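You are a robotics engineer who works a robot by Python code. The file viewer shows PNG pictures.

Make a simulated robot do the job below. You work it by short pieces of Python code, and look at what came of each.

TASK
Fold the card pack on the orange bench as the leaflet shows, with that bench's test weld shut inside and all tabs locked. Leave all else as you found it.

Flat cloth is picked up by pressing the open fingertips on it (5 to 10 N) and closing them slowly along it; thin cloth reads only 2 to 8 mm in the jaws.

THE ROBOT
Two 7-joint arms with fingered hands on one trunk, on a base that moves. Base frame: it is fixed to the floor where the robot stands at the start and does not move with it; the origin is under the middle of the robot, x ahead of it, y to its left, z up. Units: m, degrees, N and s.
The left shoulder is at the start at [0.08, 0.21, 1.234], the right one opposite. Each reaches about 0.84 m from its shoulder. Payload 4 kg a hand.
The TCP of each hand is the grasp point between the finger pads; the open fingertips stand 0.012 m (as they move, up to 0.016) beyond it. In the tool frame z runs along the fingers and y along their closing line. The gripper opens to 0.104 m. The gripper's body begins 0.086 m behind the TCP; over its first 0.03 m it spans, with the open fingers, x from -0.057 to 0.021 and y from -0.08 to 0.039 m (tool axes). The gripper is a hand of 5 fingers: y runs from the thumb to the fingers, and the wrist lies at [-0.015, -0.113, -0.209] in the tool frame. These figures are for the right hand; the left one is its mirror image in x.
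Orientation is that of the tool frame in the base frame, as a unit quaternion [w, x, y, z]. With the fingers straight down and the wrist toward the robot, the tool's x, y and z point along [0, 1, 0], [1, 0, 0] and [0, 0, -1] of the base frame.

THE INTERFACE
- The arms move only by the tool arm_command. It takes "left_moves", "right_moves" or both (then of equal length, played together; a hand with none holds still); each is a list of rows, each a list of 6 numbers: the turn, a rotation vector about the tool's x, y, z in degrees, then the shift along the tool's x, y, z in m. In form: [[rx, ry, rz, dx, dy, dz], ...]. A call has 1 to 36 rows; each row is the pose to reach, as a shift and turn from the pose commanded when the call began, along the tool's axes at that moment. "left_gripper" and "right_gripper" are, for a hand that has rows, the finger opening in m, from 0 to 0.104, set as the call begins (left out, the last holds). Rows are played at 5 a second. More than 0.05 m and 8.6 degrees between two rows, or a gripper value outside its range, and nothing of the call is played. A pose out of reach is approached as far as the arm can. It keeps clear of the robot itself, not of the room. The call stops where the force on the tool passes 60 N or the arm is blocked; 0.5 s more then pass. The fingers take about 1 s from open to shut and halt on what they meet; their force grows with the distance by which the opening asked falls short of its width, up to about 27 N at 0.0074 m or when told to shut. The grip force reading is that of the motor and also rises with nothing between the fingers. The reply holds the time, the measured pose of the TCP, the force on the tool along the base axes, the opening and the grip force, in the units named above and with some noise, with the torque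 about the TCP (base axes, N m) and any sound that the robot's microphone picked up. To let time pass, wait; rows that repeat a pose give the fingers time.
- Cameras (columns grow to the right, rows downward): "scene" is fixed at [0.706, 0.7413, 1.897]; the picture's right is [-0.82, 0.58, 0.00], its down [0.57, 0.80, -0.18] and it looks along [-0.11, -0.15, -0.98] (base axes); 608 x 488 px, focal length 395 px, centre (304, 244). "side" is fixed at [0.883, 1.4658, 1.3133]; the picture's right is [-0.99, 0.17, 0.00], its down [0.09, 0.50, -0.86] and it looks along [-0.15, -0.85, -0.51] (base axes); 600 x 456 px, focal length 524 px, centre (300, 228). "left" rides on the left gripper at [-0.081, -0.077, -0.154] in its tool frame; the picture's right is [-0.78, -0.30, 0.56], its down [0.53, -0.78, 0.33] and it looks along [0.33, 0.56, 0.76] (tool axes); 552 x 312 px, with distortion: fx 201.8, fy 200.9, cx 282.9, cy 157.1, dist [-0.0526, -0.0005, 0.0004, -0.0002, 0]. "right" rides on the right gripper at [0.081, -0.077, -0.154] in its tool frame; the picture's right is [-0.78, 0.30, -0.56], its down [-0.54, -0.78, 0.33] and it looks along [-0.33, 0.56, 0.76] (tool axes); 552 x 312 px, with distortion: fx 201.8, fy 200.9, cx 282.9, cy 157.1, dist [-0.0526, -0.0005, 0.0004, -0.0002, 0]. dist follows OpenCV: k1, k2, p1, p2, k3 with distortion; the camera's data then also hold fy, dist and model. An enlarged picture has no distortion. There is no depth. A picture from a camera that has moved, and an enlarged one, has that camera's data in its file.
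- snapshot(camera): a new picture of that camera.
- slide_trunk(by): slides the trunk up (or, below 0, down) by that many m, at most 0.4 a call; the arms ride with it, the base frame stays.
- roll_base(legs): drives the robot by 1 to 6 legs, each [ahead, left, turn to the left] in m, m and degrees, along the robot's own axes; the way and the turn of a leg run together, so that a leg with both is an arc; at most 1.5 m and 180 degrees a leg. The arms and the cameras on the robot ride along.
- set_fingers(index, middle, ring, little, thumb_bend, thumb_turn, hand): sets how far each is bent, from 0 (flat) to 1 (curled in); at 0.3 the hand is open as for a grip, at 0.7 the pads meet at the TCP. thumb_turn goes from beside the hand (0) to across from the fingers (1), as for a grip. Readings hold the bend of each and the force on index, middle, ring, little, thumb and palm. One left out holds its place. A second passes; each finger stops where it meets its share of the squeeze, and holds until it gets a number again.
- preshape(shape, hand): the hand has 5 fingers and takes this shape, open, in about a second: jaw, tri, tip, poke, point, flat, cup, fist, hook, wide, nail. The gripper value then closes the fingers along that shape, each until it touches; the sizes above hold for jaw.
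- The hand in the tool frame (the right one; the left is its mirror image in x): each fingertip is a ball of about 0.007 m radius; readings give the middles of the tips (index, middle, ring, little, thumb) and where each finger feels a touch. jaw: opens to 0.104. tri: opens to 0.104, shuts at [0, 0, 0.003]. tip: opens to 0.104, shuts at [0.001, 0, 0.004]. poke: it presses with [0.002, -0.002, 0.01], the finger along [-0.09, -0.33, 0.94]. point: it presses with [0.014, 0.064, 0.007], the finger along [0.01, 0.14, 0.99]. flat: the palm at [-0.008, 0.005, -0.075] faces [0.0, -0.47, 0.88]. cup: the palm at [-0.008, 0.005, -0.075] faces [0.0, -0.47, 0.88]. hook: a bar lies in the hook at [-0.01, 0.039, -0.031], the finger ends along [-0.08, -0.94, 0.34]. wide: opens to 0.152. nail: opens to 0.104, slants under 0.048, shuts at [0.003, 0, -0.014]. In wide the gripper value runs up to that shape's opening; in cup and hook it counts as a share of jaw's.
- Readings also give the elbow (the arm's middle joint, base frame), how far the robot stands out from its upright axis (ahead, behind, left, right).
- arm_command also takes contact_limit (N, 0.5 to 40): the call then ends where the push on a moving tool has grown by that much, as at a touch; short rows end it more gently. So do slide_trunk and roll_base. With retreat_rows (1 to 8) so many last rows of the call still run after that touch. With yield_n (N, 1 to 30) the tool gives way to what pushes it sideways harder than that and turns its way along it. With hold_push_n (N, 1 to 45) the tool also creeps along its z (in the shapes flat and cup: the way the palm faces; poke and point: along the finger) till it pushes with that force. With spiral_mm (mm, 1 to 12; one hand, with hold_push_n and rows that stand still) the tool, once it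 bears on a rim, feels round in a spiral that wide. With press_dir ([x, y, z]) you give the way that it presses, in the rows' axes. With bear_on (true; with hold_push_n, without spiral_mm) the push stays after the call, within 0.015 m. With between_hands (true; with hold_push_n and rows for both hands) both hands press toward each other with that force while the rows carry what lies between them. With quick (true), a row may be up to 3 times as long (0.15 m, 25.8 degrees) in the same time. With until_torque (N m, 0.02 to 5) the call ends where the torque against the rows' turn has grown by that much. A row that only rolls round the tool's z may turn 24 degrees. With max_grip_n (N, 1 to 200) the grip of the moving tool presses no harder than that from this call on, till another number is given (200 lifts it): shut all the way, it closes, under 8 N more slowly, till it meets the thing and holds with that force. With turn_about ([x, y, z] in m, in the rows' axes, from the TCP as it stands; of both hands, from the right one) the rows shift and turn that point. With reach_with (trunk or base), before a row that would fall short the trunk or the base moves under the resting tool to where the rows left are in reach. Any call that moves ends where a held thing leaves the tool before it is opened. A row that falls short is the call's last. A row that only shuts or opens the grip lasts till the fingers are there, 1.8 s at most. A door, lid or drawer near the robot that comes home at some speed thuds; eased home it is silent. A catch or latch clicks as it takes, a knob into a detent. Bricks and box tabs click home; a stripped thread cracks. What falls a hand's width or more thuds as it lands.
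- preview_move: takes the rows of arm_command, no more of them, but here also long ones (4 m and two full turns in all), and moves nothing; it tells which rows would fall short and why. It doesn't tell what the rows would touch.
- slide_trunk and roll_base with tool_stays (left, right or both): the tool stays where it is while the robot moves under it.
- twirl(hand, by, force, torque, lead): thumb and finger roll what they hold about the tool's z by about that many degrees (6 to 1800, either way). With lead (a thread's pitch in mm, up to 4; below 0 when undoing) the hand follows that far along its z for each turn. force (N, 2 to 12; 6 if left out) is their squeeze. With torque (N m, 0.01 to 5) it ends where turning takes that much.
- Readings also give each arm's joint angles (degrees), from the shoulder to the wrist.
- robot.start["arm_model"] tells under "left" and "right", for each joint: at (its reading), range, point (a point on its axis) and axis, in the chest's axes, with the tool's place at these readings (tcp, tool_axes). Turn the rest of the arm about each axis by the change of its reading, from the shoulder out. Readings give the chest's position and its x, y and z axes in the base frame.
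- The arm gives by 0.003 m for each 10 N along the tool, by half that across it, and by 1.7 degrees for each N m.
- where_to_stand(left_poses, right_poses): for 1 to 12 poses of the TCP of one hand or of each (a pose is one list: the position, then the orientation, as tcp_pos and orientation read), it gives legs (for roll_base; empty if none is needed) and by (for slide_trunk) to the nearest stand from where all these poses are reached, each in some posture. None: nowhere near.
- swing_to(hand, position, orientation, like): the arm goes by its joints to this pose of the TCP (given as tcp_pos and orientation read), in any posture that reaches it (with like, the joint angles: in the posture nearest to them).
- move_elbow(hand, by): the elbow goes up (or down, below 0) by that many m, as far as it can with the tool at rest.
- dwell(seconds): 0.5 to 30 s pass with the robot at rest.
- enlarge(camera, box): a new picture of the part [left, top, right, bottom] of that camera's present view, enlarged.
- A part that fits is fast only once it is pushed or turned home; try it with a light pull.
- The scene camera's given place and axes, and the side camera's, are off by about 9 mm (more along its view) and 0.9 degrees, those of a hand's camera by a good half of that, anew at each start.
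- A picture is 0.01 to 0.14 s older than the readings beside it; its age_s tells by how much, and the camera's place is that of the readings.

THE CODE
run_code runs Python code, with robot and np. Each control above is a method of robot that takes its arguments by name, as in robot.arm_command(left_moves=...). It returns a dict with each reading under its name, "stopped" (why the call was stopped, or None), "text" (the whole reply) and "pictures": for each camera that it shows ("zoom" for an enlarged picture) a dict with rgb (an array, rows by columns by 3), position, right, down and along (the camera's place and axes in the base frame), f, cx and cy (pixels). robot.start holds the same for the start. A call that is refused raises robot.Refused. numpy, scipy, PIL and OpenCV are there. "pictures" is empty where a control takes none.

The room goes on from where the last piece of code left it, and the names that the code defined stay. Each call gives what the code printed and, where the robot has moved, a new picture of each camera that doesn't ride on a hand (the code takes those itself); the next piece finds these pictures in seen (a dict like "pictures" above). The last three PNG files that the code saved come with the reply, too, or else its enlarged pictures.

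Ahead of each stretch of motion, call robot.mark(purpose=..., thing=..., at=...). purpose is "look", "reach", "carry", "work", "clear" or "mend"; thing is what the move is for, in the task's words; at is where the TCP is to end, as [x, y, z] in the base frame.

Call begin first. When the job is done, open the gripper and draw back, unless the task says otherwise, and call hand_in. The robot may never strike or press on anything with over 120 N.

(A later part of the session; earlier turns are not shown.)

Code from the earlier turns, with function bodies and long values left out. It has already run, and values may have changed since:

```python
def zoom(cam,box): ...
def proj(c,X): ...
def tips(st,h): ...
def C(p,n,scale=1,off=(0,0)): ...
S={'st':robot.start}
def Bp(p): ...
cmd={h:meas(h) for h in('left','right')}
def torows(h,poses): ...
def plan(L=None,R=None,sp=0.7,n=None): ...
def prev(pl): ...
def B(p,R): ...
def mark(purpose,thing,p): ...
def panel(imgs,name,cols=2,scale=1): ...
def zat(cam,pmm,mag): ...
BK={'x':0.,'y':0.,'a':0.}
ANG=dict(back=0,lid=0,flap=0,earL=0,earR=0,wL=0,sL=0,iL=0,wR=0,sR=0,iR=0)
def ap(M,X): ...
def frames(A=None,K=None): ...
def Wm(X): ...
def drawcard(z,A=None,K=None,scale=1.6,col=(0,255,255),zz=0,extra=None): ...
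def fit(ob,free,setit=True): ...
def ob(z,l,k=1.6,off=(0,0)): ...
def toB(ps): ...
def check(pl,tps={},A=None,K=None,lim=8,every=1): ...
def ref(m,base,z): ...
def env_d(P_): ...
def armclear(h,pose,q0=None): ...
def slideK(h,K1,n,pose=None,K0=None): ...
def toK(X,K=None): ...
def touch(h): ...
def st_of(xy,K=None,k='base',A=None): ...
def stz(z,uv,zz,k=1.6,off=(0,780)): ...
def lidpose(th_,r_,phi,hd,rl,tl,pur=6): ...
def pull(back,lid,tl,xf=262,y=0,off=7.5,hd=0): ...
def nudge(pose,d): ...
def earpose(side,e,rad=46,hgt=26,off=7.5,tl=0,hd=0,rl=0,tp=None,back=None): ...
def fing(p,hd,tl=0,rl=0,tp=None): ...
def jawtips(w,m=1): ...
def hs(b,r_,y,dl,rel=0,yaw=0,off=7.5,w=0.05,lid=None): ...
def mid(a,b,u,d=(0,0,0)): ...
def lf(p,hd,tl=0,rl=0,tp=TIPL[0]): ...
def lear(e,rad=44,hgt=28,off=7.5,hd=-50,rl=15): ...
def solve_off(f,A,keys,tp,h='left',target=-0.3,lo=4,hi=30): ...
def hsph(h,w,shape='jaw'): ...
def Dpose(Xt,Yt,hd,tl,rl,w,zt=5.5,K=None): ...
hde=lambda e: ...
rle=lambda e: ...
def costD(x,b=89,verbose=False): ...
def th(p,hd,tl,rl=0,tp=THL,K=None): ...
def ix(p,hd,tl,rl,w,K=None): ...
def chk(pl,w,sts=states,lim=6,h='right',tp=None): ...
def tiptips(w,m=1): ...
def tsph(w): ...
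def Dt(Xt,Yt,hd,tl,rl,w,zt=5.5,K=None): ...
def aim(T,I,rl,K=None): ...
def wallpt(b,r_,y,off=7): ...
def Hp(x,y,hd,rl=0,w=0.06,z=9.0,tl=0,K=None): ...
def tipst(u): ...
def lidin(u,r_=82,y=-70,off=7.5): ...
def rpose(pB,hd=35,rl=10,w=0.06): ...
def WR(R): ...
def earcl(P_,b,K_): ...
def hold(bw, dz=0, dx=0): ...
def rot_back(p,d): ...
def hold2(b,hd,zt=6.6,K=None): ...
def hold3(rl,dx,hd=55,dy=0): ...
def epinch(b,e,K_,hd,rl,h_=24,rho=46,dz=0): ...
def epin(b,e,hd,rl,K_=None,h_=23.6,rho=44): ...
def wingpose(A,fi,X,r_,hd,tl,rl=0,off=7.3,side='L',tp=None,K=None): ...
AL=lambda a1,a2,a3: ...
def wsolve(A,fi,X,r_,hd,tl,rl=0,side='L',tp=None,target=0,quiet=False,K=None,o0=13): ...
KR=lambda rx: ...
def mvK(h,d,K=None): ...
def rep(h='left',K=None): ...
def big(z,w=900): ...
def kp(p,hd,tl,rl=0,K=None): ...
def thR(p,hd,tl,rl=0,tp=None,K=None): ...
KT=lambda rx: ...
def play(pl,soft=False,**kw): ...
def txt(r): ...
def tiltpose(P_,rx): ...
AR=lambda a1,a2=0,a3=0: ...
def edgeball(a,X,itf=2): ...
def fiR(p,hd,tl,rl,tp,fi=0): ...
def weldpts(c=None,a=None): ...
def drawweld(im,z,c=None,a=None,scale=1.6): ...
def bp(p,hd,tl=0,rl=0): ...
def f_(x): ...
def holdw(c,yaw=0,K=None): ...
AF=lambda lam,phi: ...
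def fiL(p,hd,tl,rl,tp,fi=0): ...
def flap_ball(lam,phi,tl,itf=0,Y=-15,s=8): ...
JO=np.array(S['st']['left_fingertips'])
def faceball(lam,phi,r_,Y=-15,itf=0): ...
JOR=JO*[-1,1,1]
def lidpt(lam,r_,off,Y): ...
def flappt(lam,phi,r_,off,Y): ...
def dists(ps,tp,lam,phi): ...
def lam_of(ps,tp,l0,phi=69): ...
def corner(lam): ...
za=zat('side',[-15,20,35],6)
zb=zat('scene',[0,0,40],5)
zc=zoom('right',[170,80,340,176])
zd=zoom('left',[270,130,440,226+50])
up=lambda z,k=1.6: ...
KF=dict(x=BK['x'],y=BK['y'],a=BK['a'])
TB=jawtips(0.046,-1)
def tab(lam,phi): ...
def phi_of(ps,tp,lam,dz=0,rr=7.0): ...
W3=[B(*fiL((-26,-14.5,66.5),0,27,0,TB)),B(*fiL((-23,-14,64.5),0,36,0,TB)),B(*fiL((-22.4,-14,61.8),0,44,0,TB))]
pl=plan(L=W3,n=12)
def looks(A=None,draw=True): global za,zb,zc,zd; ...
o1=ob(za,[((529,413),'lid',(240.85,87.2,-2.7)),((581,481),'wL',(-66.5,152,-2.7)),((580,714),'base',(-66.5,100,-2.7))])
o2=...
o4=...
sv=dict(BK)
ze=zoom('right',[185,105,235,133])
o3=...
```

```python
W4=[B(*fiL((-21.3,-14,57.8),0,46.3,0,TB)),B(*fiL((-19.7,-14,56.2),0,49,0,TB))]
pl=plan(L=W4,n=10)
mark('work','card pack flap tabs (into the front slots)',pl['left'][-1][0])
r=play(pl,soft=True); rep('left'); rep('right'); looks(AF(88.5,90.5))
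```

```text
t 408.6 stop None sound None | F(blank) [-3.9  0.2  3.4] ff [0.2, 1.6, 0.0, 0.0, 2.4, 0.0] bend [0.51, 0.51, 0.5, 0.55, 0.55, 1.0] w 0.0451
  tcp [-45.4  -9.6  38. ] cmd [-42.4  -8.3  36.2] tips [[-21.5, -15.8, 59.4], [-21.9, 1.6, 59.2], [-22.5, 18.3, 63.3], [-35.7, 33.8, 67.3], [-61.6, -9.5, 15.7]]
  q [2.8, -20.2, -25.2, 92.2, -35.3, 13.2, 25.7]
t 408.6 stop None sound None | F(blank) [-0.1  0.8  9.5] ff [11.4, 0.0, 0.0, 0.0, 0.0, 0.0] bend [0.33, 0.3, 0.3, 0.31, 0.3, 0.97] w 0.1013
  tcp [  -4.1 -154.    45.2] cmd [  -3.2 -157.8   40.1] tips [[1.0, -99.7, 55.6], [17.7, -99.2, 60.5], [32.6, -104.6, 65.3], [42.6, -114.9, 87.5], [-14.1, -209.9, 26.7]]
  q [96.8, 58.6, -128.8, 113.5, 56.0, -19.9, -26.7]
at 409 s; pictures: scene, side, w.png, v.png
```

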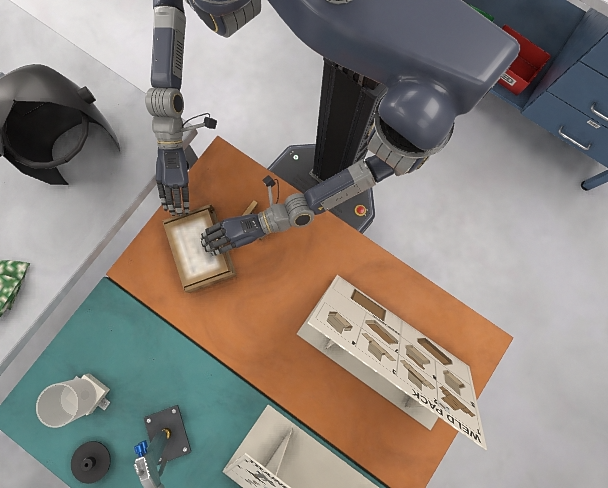

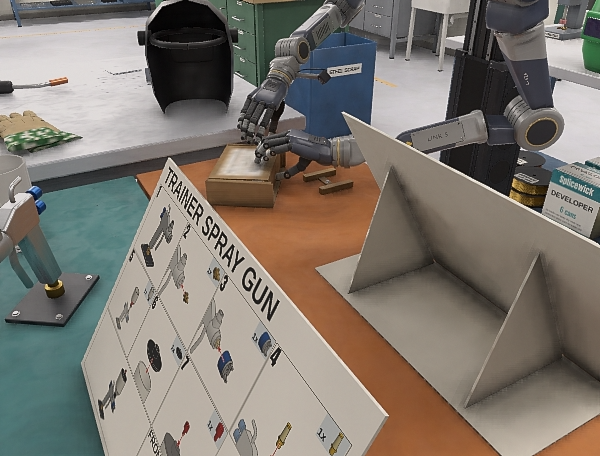

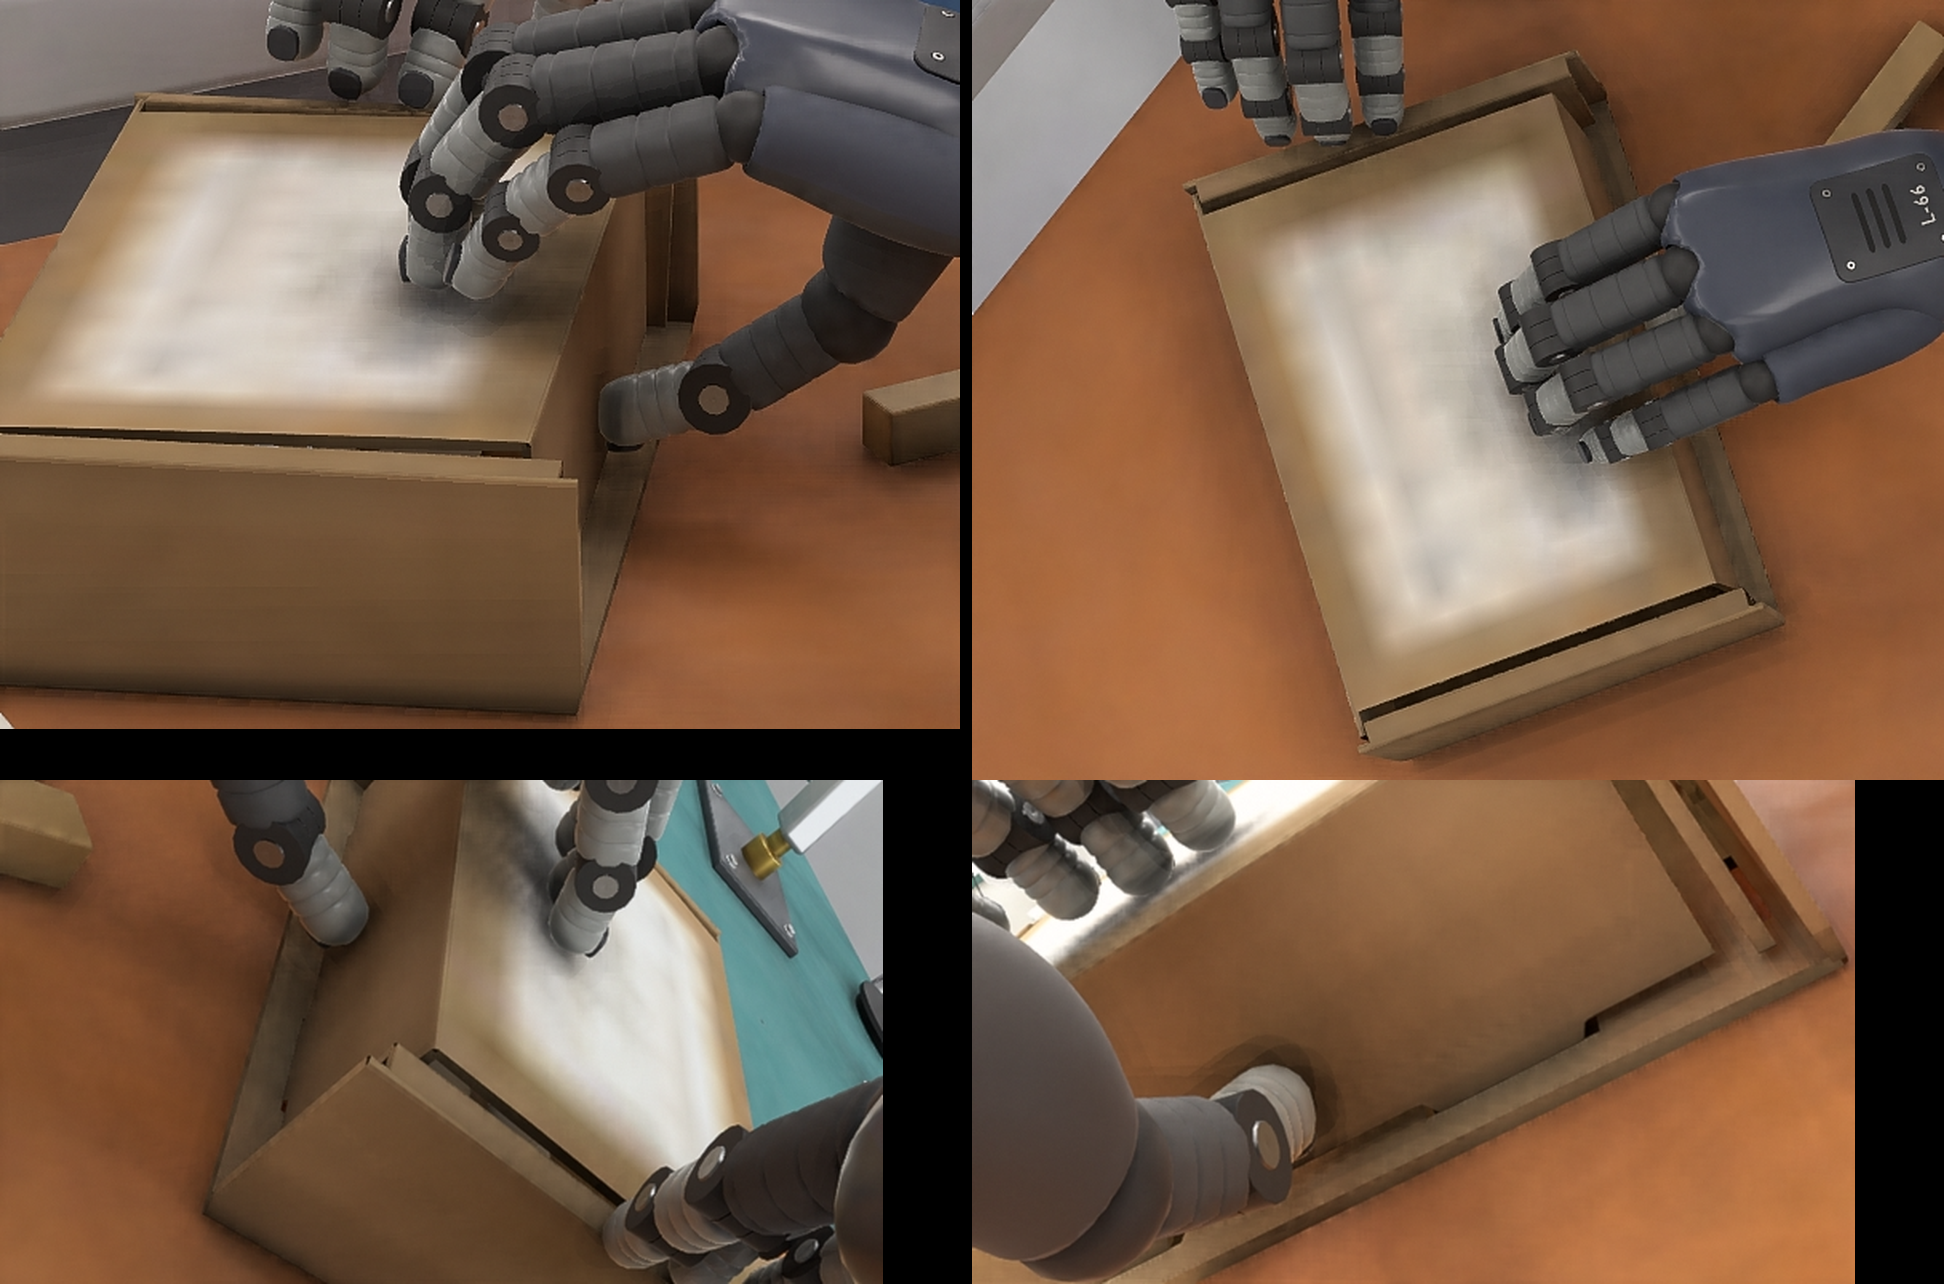

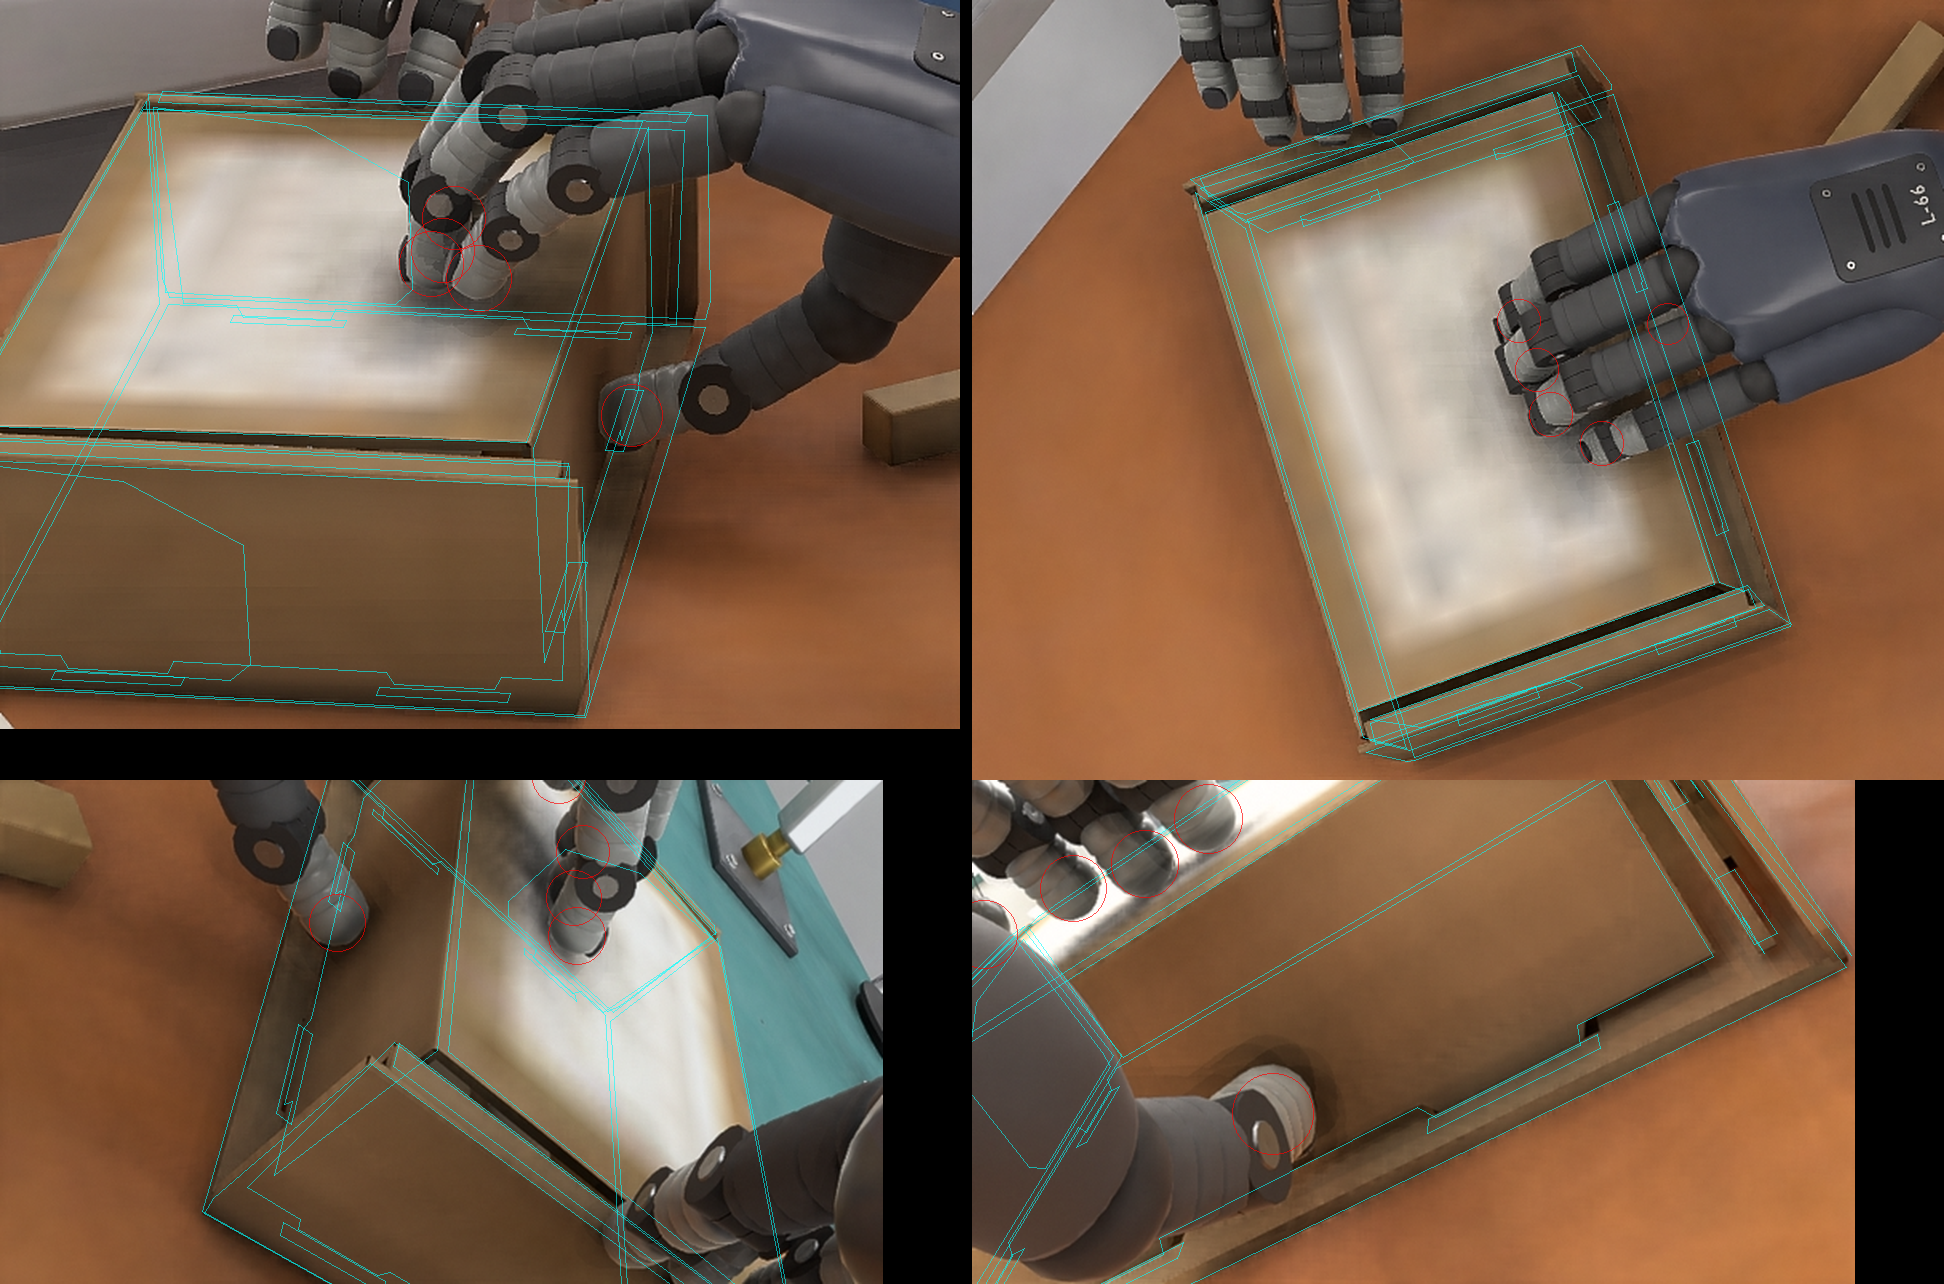

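```python
def hz(cam,pK,w):
    z=zoom(cam,[0,0,552,312]); c=C(z,cam[0]); u,v=proj(c,Wm(ap(frames(None,KF)['base'],pK))); h=w*312/552
    x0=np.clip(u-w/2,0,552-w); y0=np.clip(v-h/2,0,312-h); z=zoom(cam,[x0,y0,x0+w,y0+h]); z['cam']=C(z,cam[0]); return z
def tabs_pic():
    zs=[hz('left',(-55,-47,1),60),hz('left',(-55,35,1),60),hz('right',(-55,-45,1),60),zat('side',[-55,20,5],12)]
    panel([up(q) for q in zs],'v.png'); return zs
zs=tabs_pic()
```

```text
at 409 s; pictures: v.png
```

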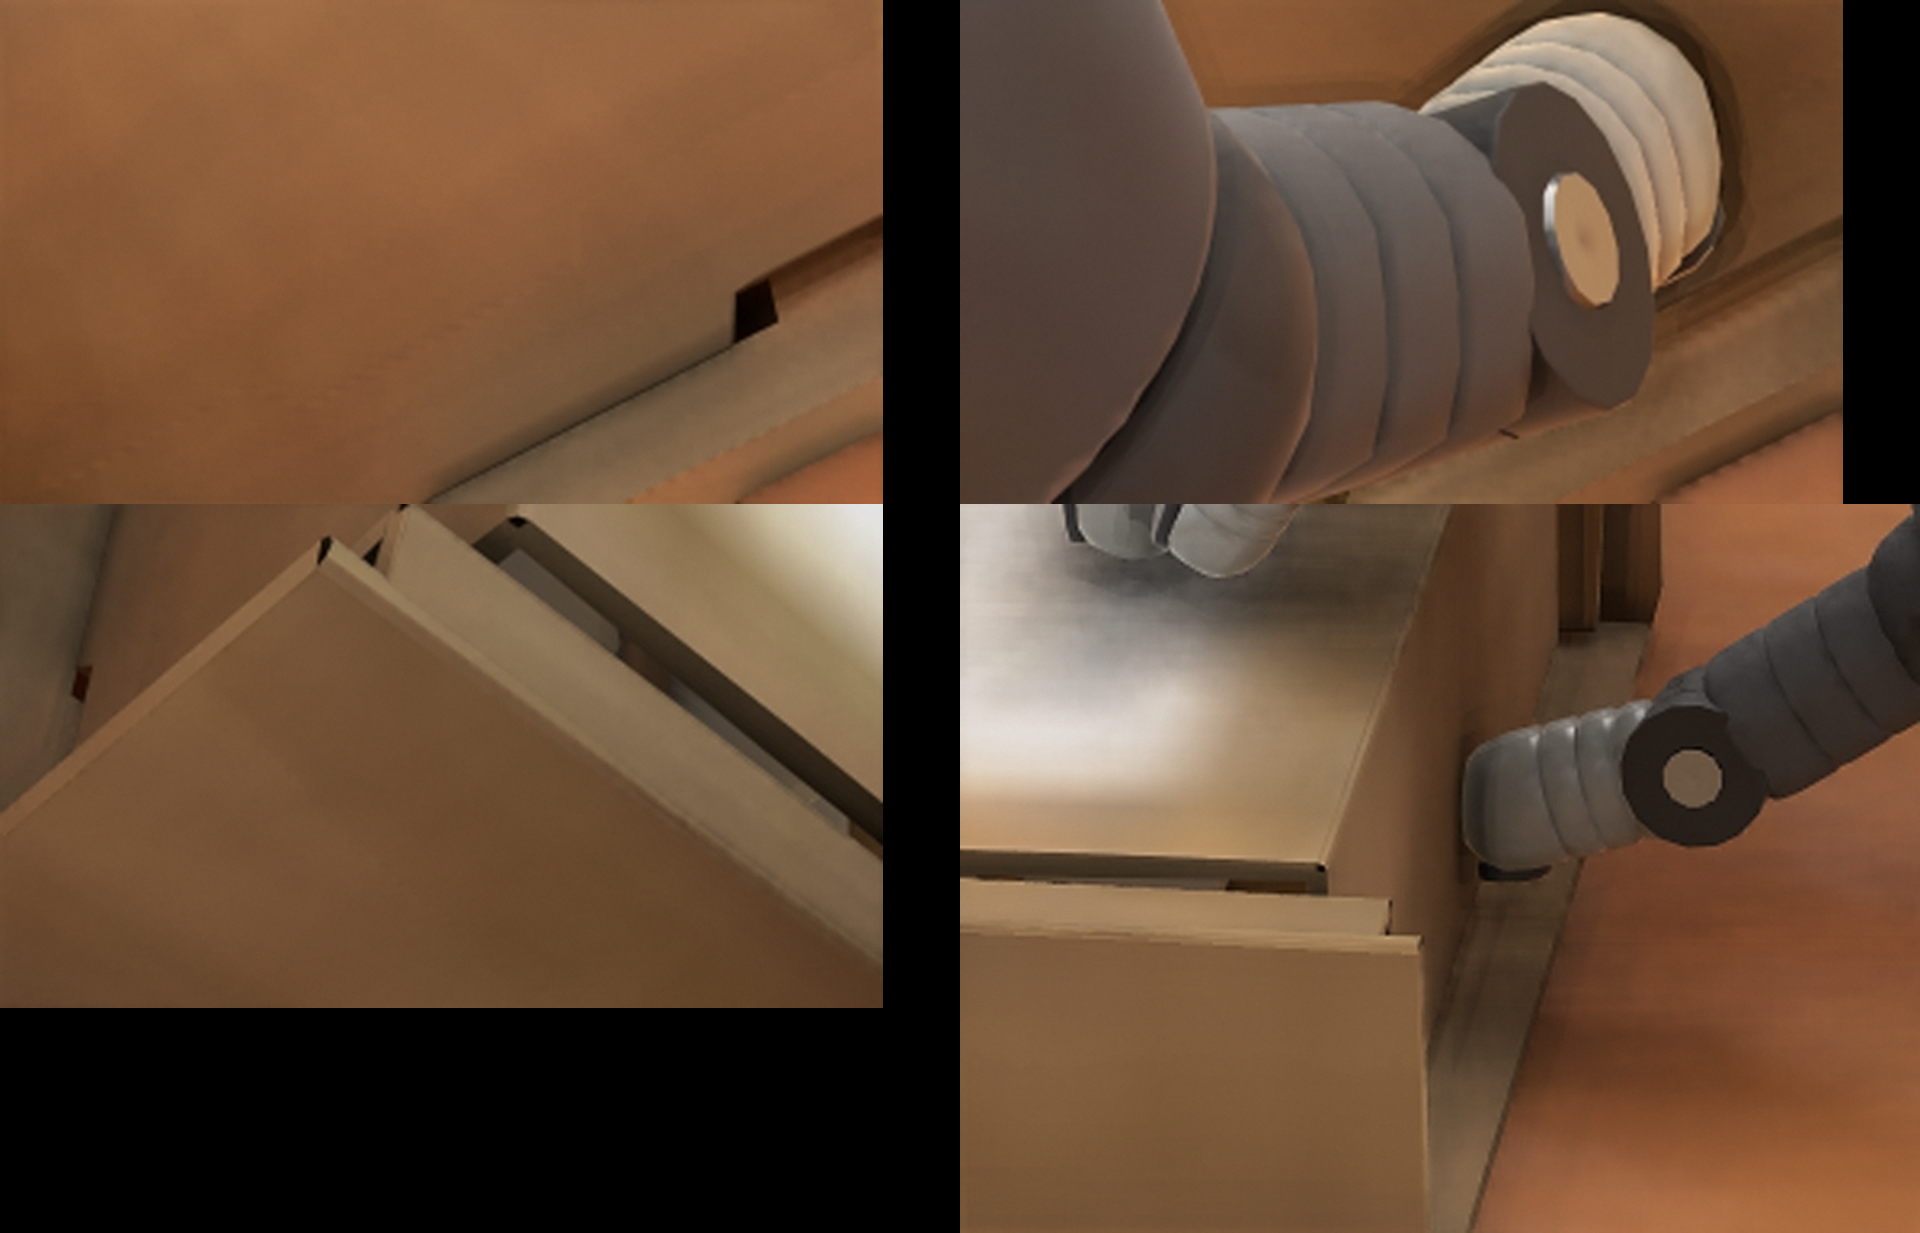

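```python
pl=plan(L=[mvK('left',(0,0,-8))],n=8)
mark('work','card pack lid (press the tabs home)',pl['left'][-1][0])
r=play(pl,soft=True,contact_limit=12); rep('left'); rep('right'); looks(AF(89.4,90)); zs=tabs_pic()
```

```text
TXT ['heard: click, click']
t 410.7 stop None sound None | F(blank) [-4.   0.2  6.9] ff [2.3, 5.3, 0.0, 0.0, 0.9, 0.0] bend [0.5, 0.5, 0.5, 0.55, 0.53, 1.0] w 0.0482
  tcp [-44.8  -8.7  34.5] cmd [-42.4  -8.3  28.2] tips [[-20.4, -14.3, 57.2], [-21.4, 2.2, 57.3], [-22.4, 19.1, 60.2], [-35.7, 34.7, 64.0], [-60.4, -9.3, 12.5]]
  q [4.7, -20.2, -26.2, 90.5, -34.4, 15.5, 24.1]
t 410.7 stop None sound None | F(blank) [1.4 0.7 7.5] ff [9.8, 0.1, 0.0, 0.0, 0.1, 0.1] bend [0.34, 0.3, 0.3, 0.31, 0.3, 0.97] w 0.1005
  tcp [  -3.8 -154.    45.2] cmd [  -3.2 -157.8   40.1] tips [[0.1, -99.9, 56.9], [18.1, -99.2, 60.5], [32.9, -104.6, 65.3], [43.0, -114.9, 87.5], [-13.8, -209.9, 26.7]]
  q [96.9, 58.4, -128.8, 113.5, 55.9, -20.0, -26.6]
at 411 s; pictures: scene, side, w.png, v.png
```

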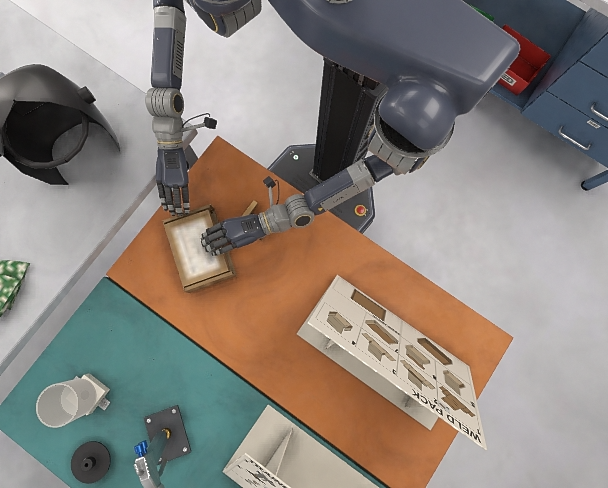

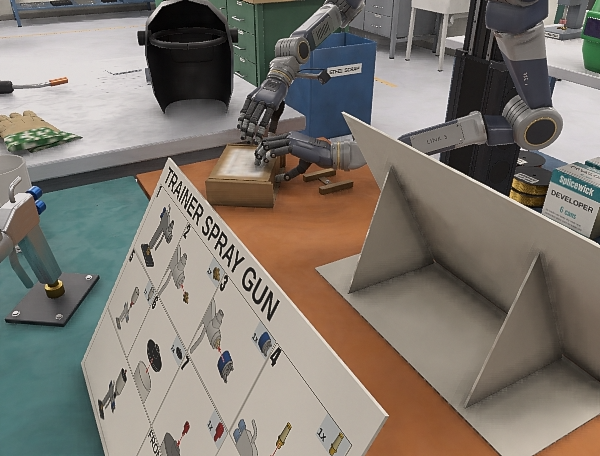

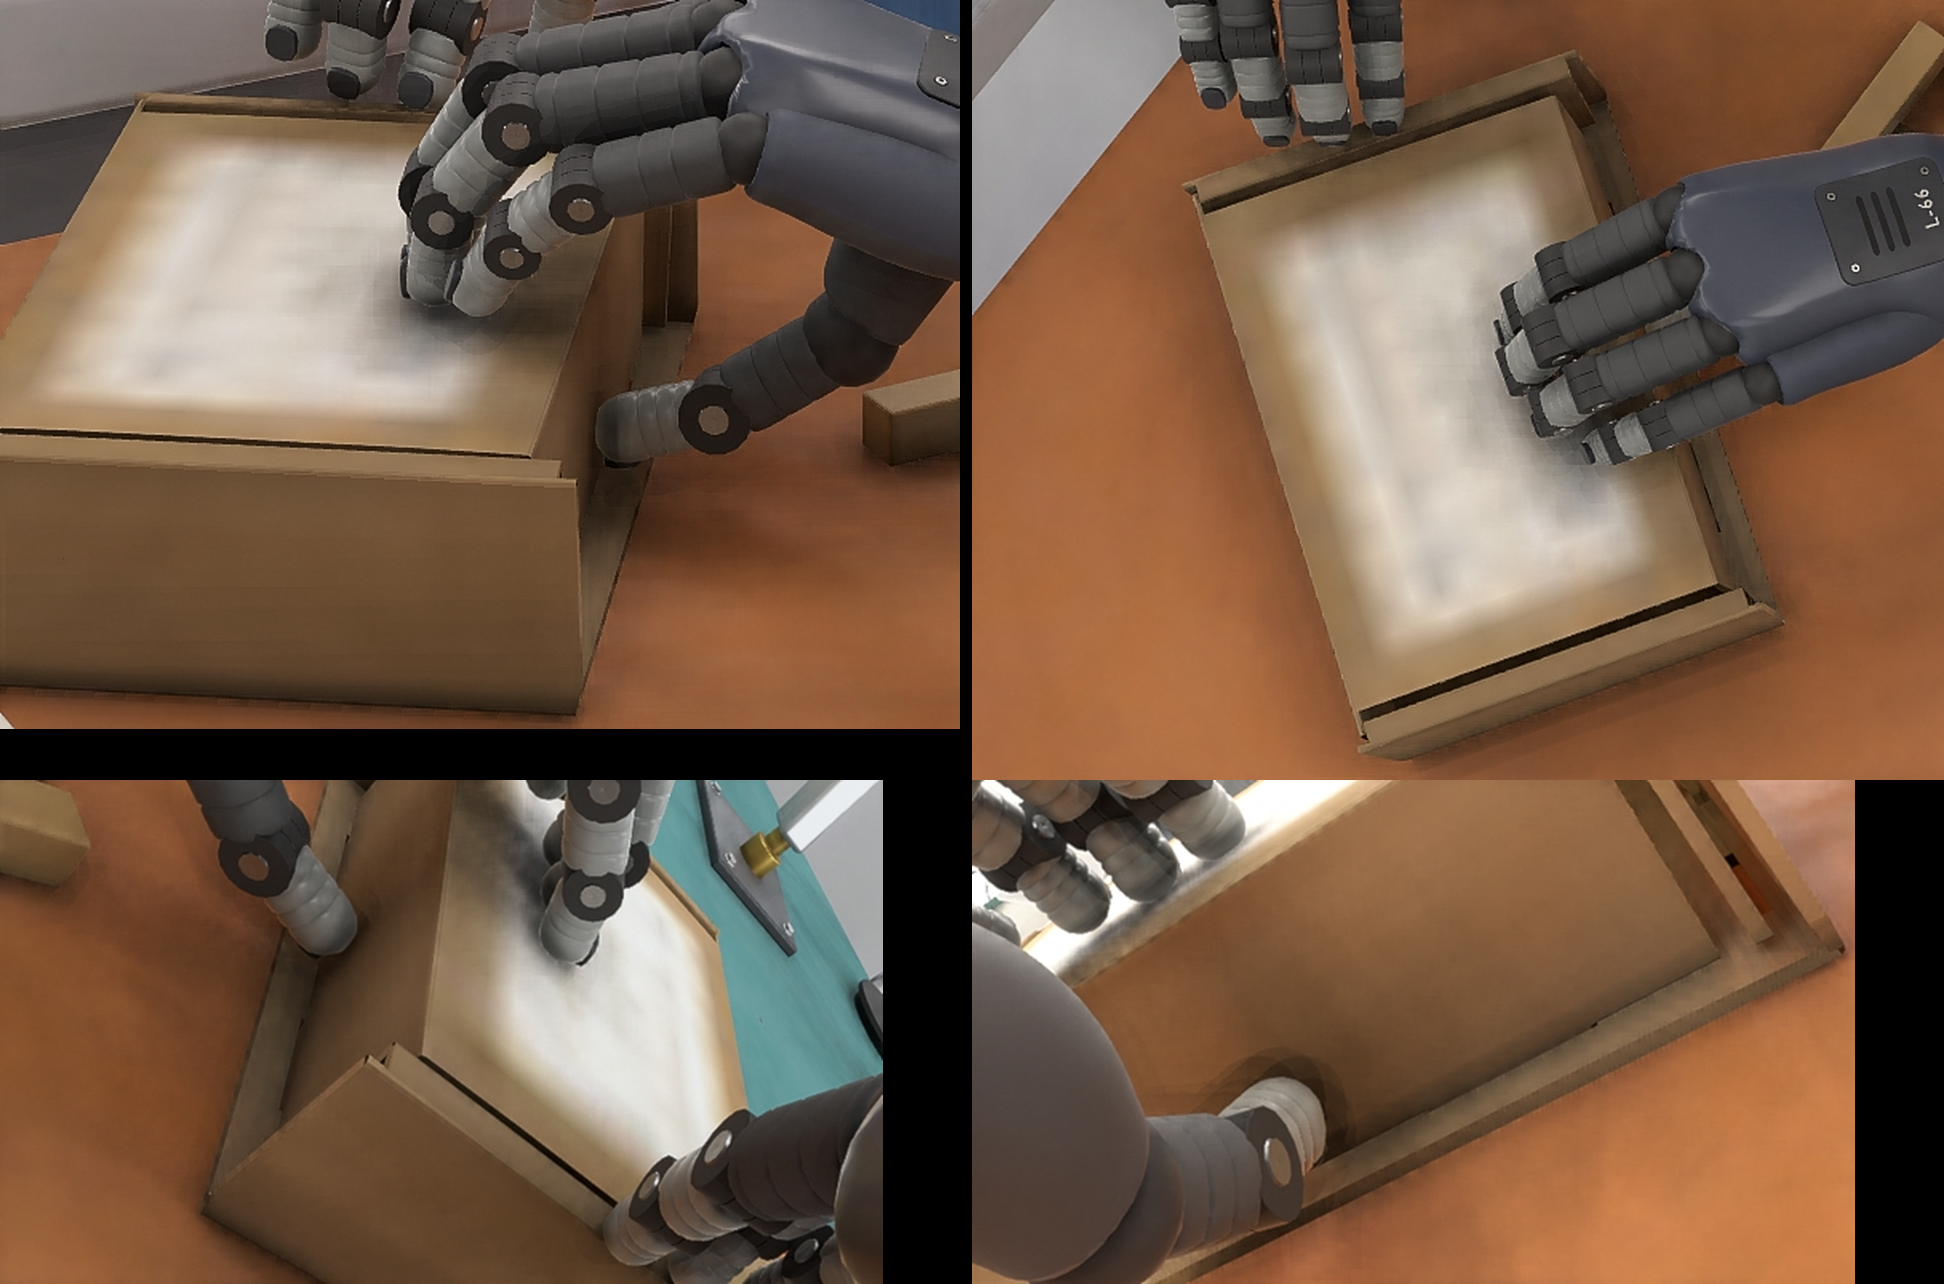

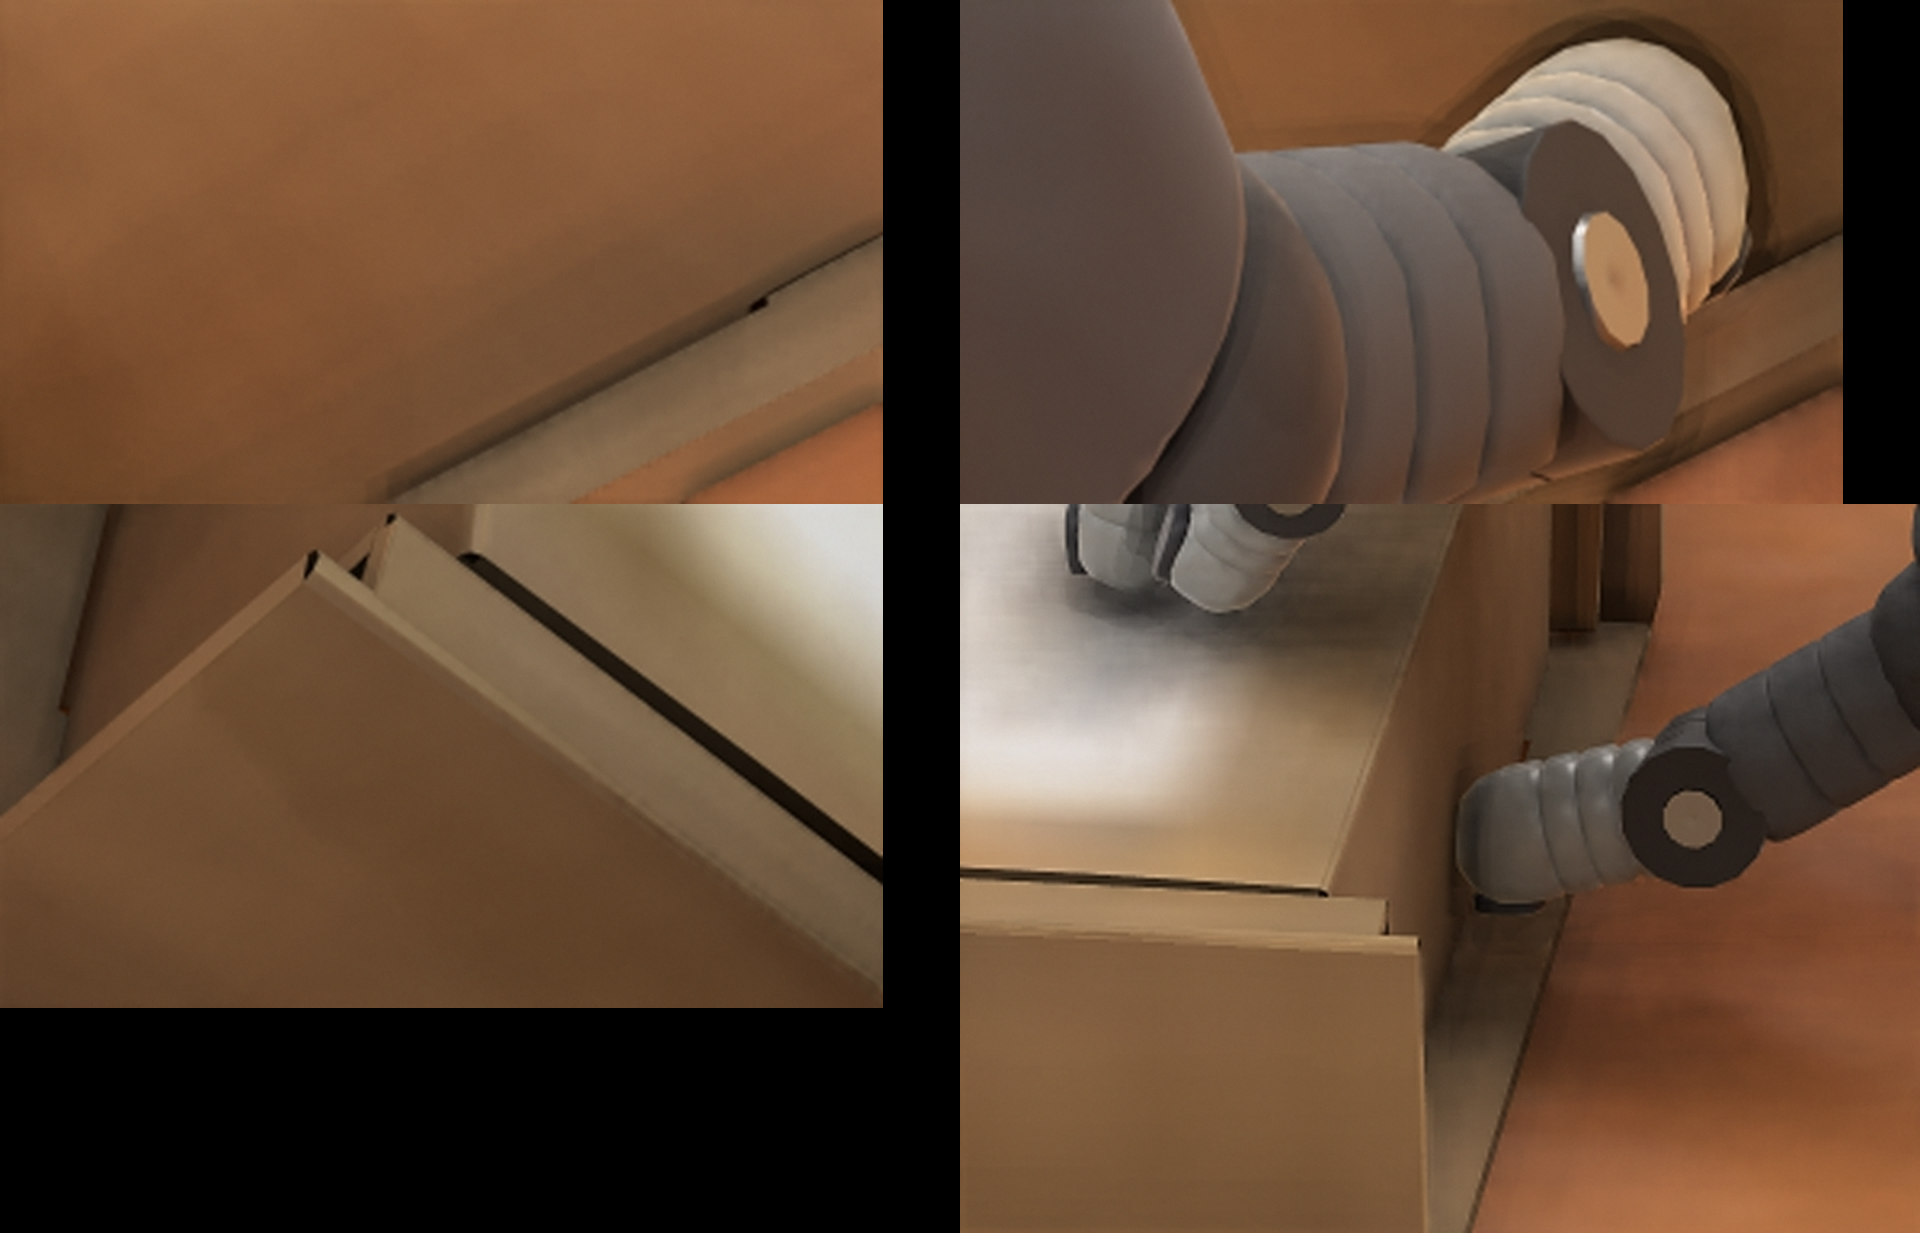

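```python
zl=zoom('scene',[290,260,500,460]); panel([up(zl,2.2)],'v.png')
L1=[B(*fiL((-25,-14,64),0,47,0,TB)),B(*fiL((-45,-14,100),0,42,0,TB))]
R1=[mvK('right',(0,1.5,12)),mvK('right',(-8,-4,45))]
pl1=plan(L=L1,R=R1,n=6); check(pl1,{'left':jawtips(0.052,-1),'right':JOR},A=AF(89.4,90),K=KF,lim=8); prev(pl1)
sv=dict(cmd); cmd['left']=pl1['left'][-1]; cmd['right']=pl1['right'][-1]
L2=[B(*kp((-165,0,170),0,35,0))]; R2=[B(*kp((-60,-195,165),84,18,-10))]
pl2=plan(L=L2,R=R2,n=8); check(pl2,{'left':JO,'right':JOR},A=AF(89.4,90),K=KF,lim=30)
cmd.update(sv)
prev({h:pl1[h]+pl2[h] for h in pl1})
for h in('left','right'): print(h,armclear(h,toB(pl2[h][-1])))
```

```text
rows 6 [('l lid:f1tip', (-4.0, 0)), ('l lid:f0tip', (-4.0, 0)), ('r sR:f0tip', (-3.9, 0)), ('r wR:f0tip', (-2.5, 0)), ('l lid:f2tip', (-0.9, 0)), ('l base:thtip', (-0.7, 0)), ('r sR:f1tip', (-0.0, 0)), ('r iR:f0tip', (-0.0, 0)), ('r wR:f1tip', (0.6, 0)), ('l flap:thtip', (1.6, 0)), ('l bench:thtip', (2.8, 0)), ('r iR:f1tip', (4.7, 0)), ('r lid:f0tip', (5.0, 0)), ('l bench:thumb', (6.1, 0)), ('r sR:f2tip', (7.0, 0)), ('r wR:f2tip', (7.5, 0))]
every row is in reach
left fingertips at the last pose, as now bent (base frame): [[0.772, 0.434, 0.907], [0.776, 0.451, 0.907], [0.779, 0.468, 0.91], [0.772, 0.485, 0.916], [0.729, 0.452, 0.868]]
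right fingertips at the last pose, as now bent (base frame): [[0.781, 0.335, 0.899], [0.797, 0.331, 0.903], [0.812, 0.323, 0.908], [0.818, 0.311, 0.929], [0.738, 0.232, 0.871]]
rows 8 []
every row is in reach
left fingertips at the last pose, as now bent (base frame): [[0.685, 0.467, 0.991], [0.689, 0.484, 0.991], [0.692, 0.501, 0.994], [0.686, 0.518, 1.001], [0.638, 0.487, 0.958]]
right fingertips at the last pose, as now bent (base frame): [[0.72, 0.317, 0.982], [0.737, 0.314, 0.986], [0.752, 0.306, 0.991], [0.759, 0.294, 1.011], [0.686, 0.213, 0.948]]
left (array([-28., -39.,  -6., 138., -10., -27.,   7.]), np.float64(0.0), array([-574.,  363.,  209.]), array([-326.,  206.,  276.]), {})
right (array([ 107.,   83., -122.,  135.,   89.,  -20.,  -43.]), np.float64(0.0), array([-500., -438.,  404.]), array([-269., -260.,  328.]), {})
at 411 s; pictures: scene, side, v.png
```

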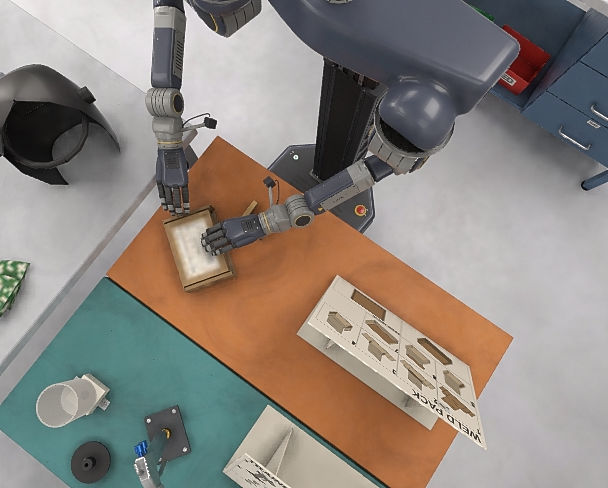

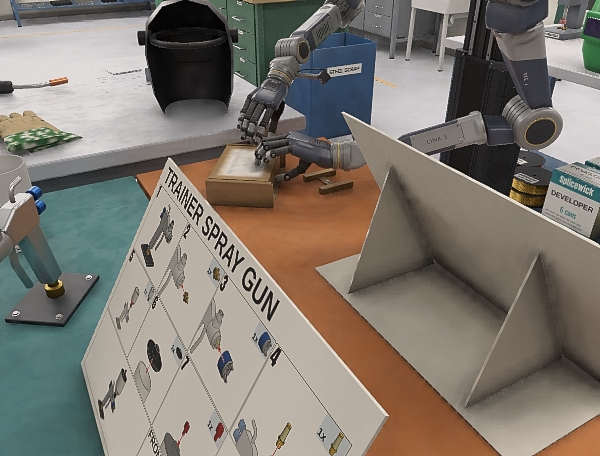

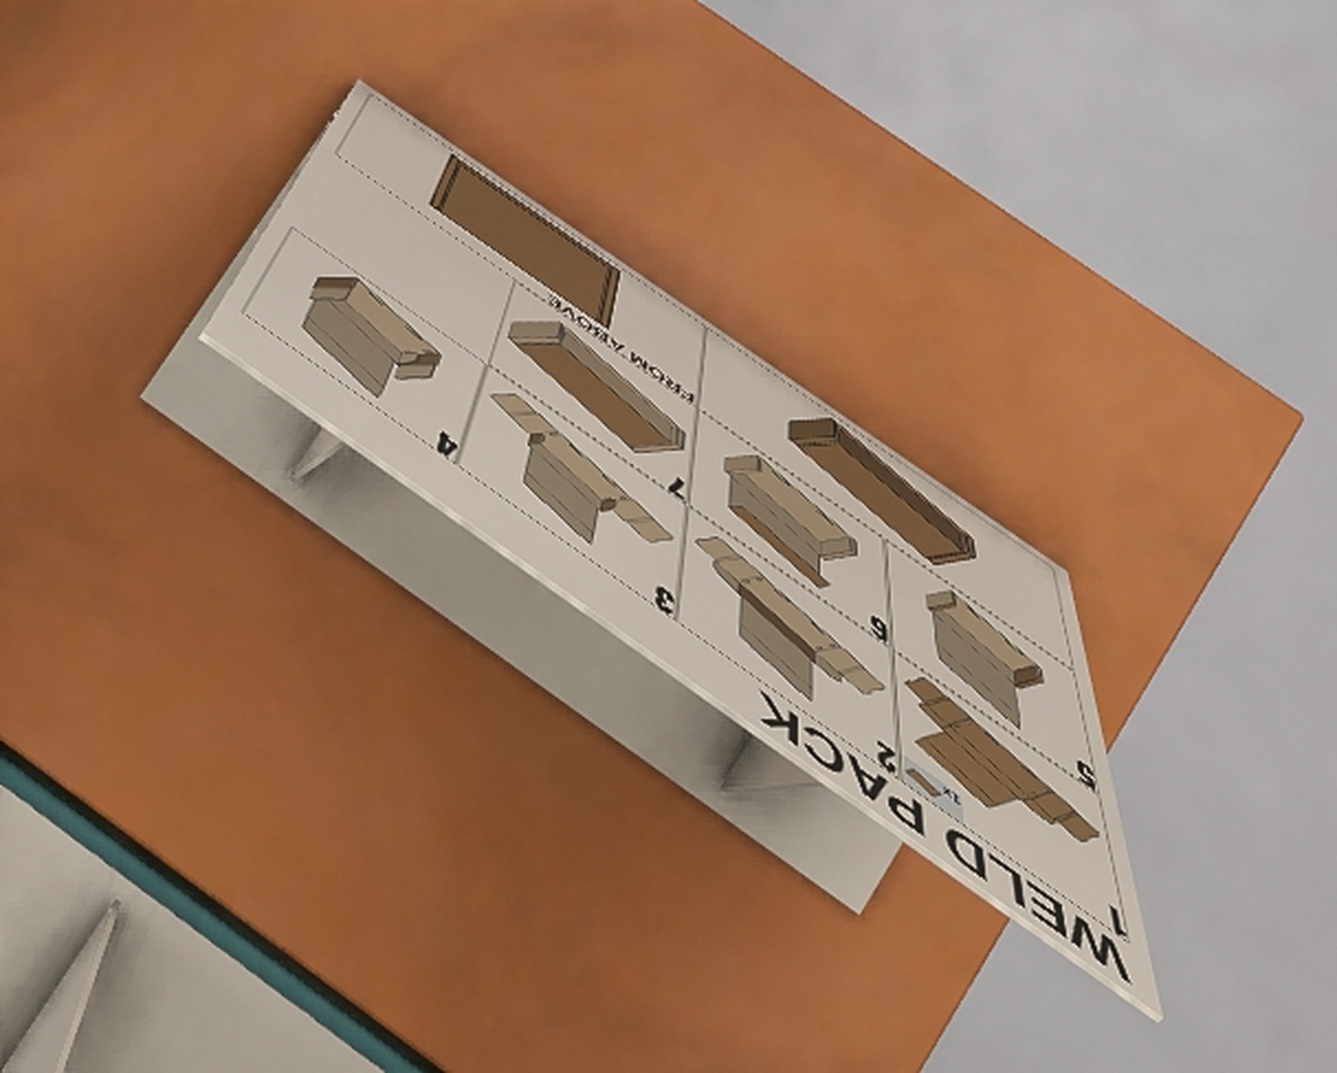

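```python
sv=dict(cmd); cmd['left']=pl1['left'][-1]; cmd['right']=pl1['right'][-1]
L2=[B(*kp((-150,0,165),0,36,0))]; R2=[B(*kp((-35,-200,155),88,17,-10))]
pl2=plan(L=L2,R=R2,n=7); check(pl2,{'left':JO,'right':JOR},A=AF(89.4,90),K=KF,lim=30); cmd.update(sv)
t=robot.preview_move(**{h+'_moves':torows(h,pl1[h]+pl2[h]) for h in pl1})['text']; assert 'every row is in reach' in t, t
mark('clear','card pack',pl2['left'][-1][0])
r=play(pl1,left_gripper=0.052)
r=play(pl2,left_gripper=0.104); rep('left'); rep('right')
za=zat('side',[-10,0,30],5); zb=zat('scene',[0,0,40],5); zc=hz('right',(-20,0,25),170); zd=hz('left',(-40,0,20),170)
panel([up(q) for q in (za,zb,zc,zd)],'v.png')
```

```text
rows 7 []
t 414.9 stop None sound None | F(blank) [ 0.5 -0.7  0.1] ff [0.1, 0.0, 0.0, 0.0, 0.0, 0.1] bend [0.32, 0.31, 0.3, 0.33, 0.34, 0.97] w 0.0966
  tcp [-151.9    1.3  164.9] cmd [-150.    0.  165.] tips [[-105.0, -5.5, 195.0], [-102.1, 12.8, 196.0], [-103.1, 29.2, 200.4], [-118.9, 43.9, 211.1], [-200.3, 1.8, 128.1]]
  q [-45.6, -37.0, 4.2, 136.0, -23.8, -29.0, 27.5]
t 414.9 stop None sound None | F(blank) [-0.   0.5  0.3] ff [0.1, 0.0, 0.0, 0.1, 0.0, 0.0] bend [0.3, 0.3, 0.3, 0.31, 0.3, 0.97] w 0.1017
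  tcp [ -36.5 -198.8  153.1] cmd [ -35. -200.  155.] tips [[-39.8, -140.5, 166.7], [-23.0, -141.7, 169.3], [-7.5, -144.9, 174.0], [3.9, -153.9, 196.1], [-38.2, -255.3, 133.7]]
  q [104.6, 81.7, -118.4, 128.9, 102.8, -25.3, -58.2]
at 418 s; pictures: scene, side, v.png
```

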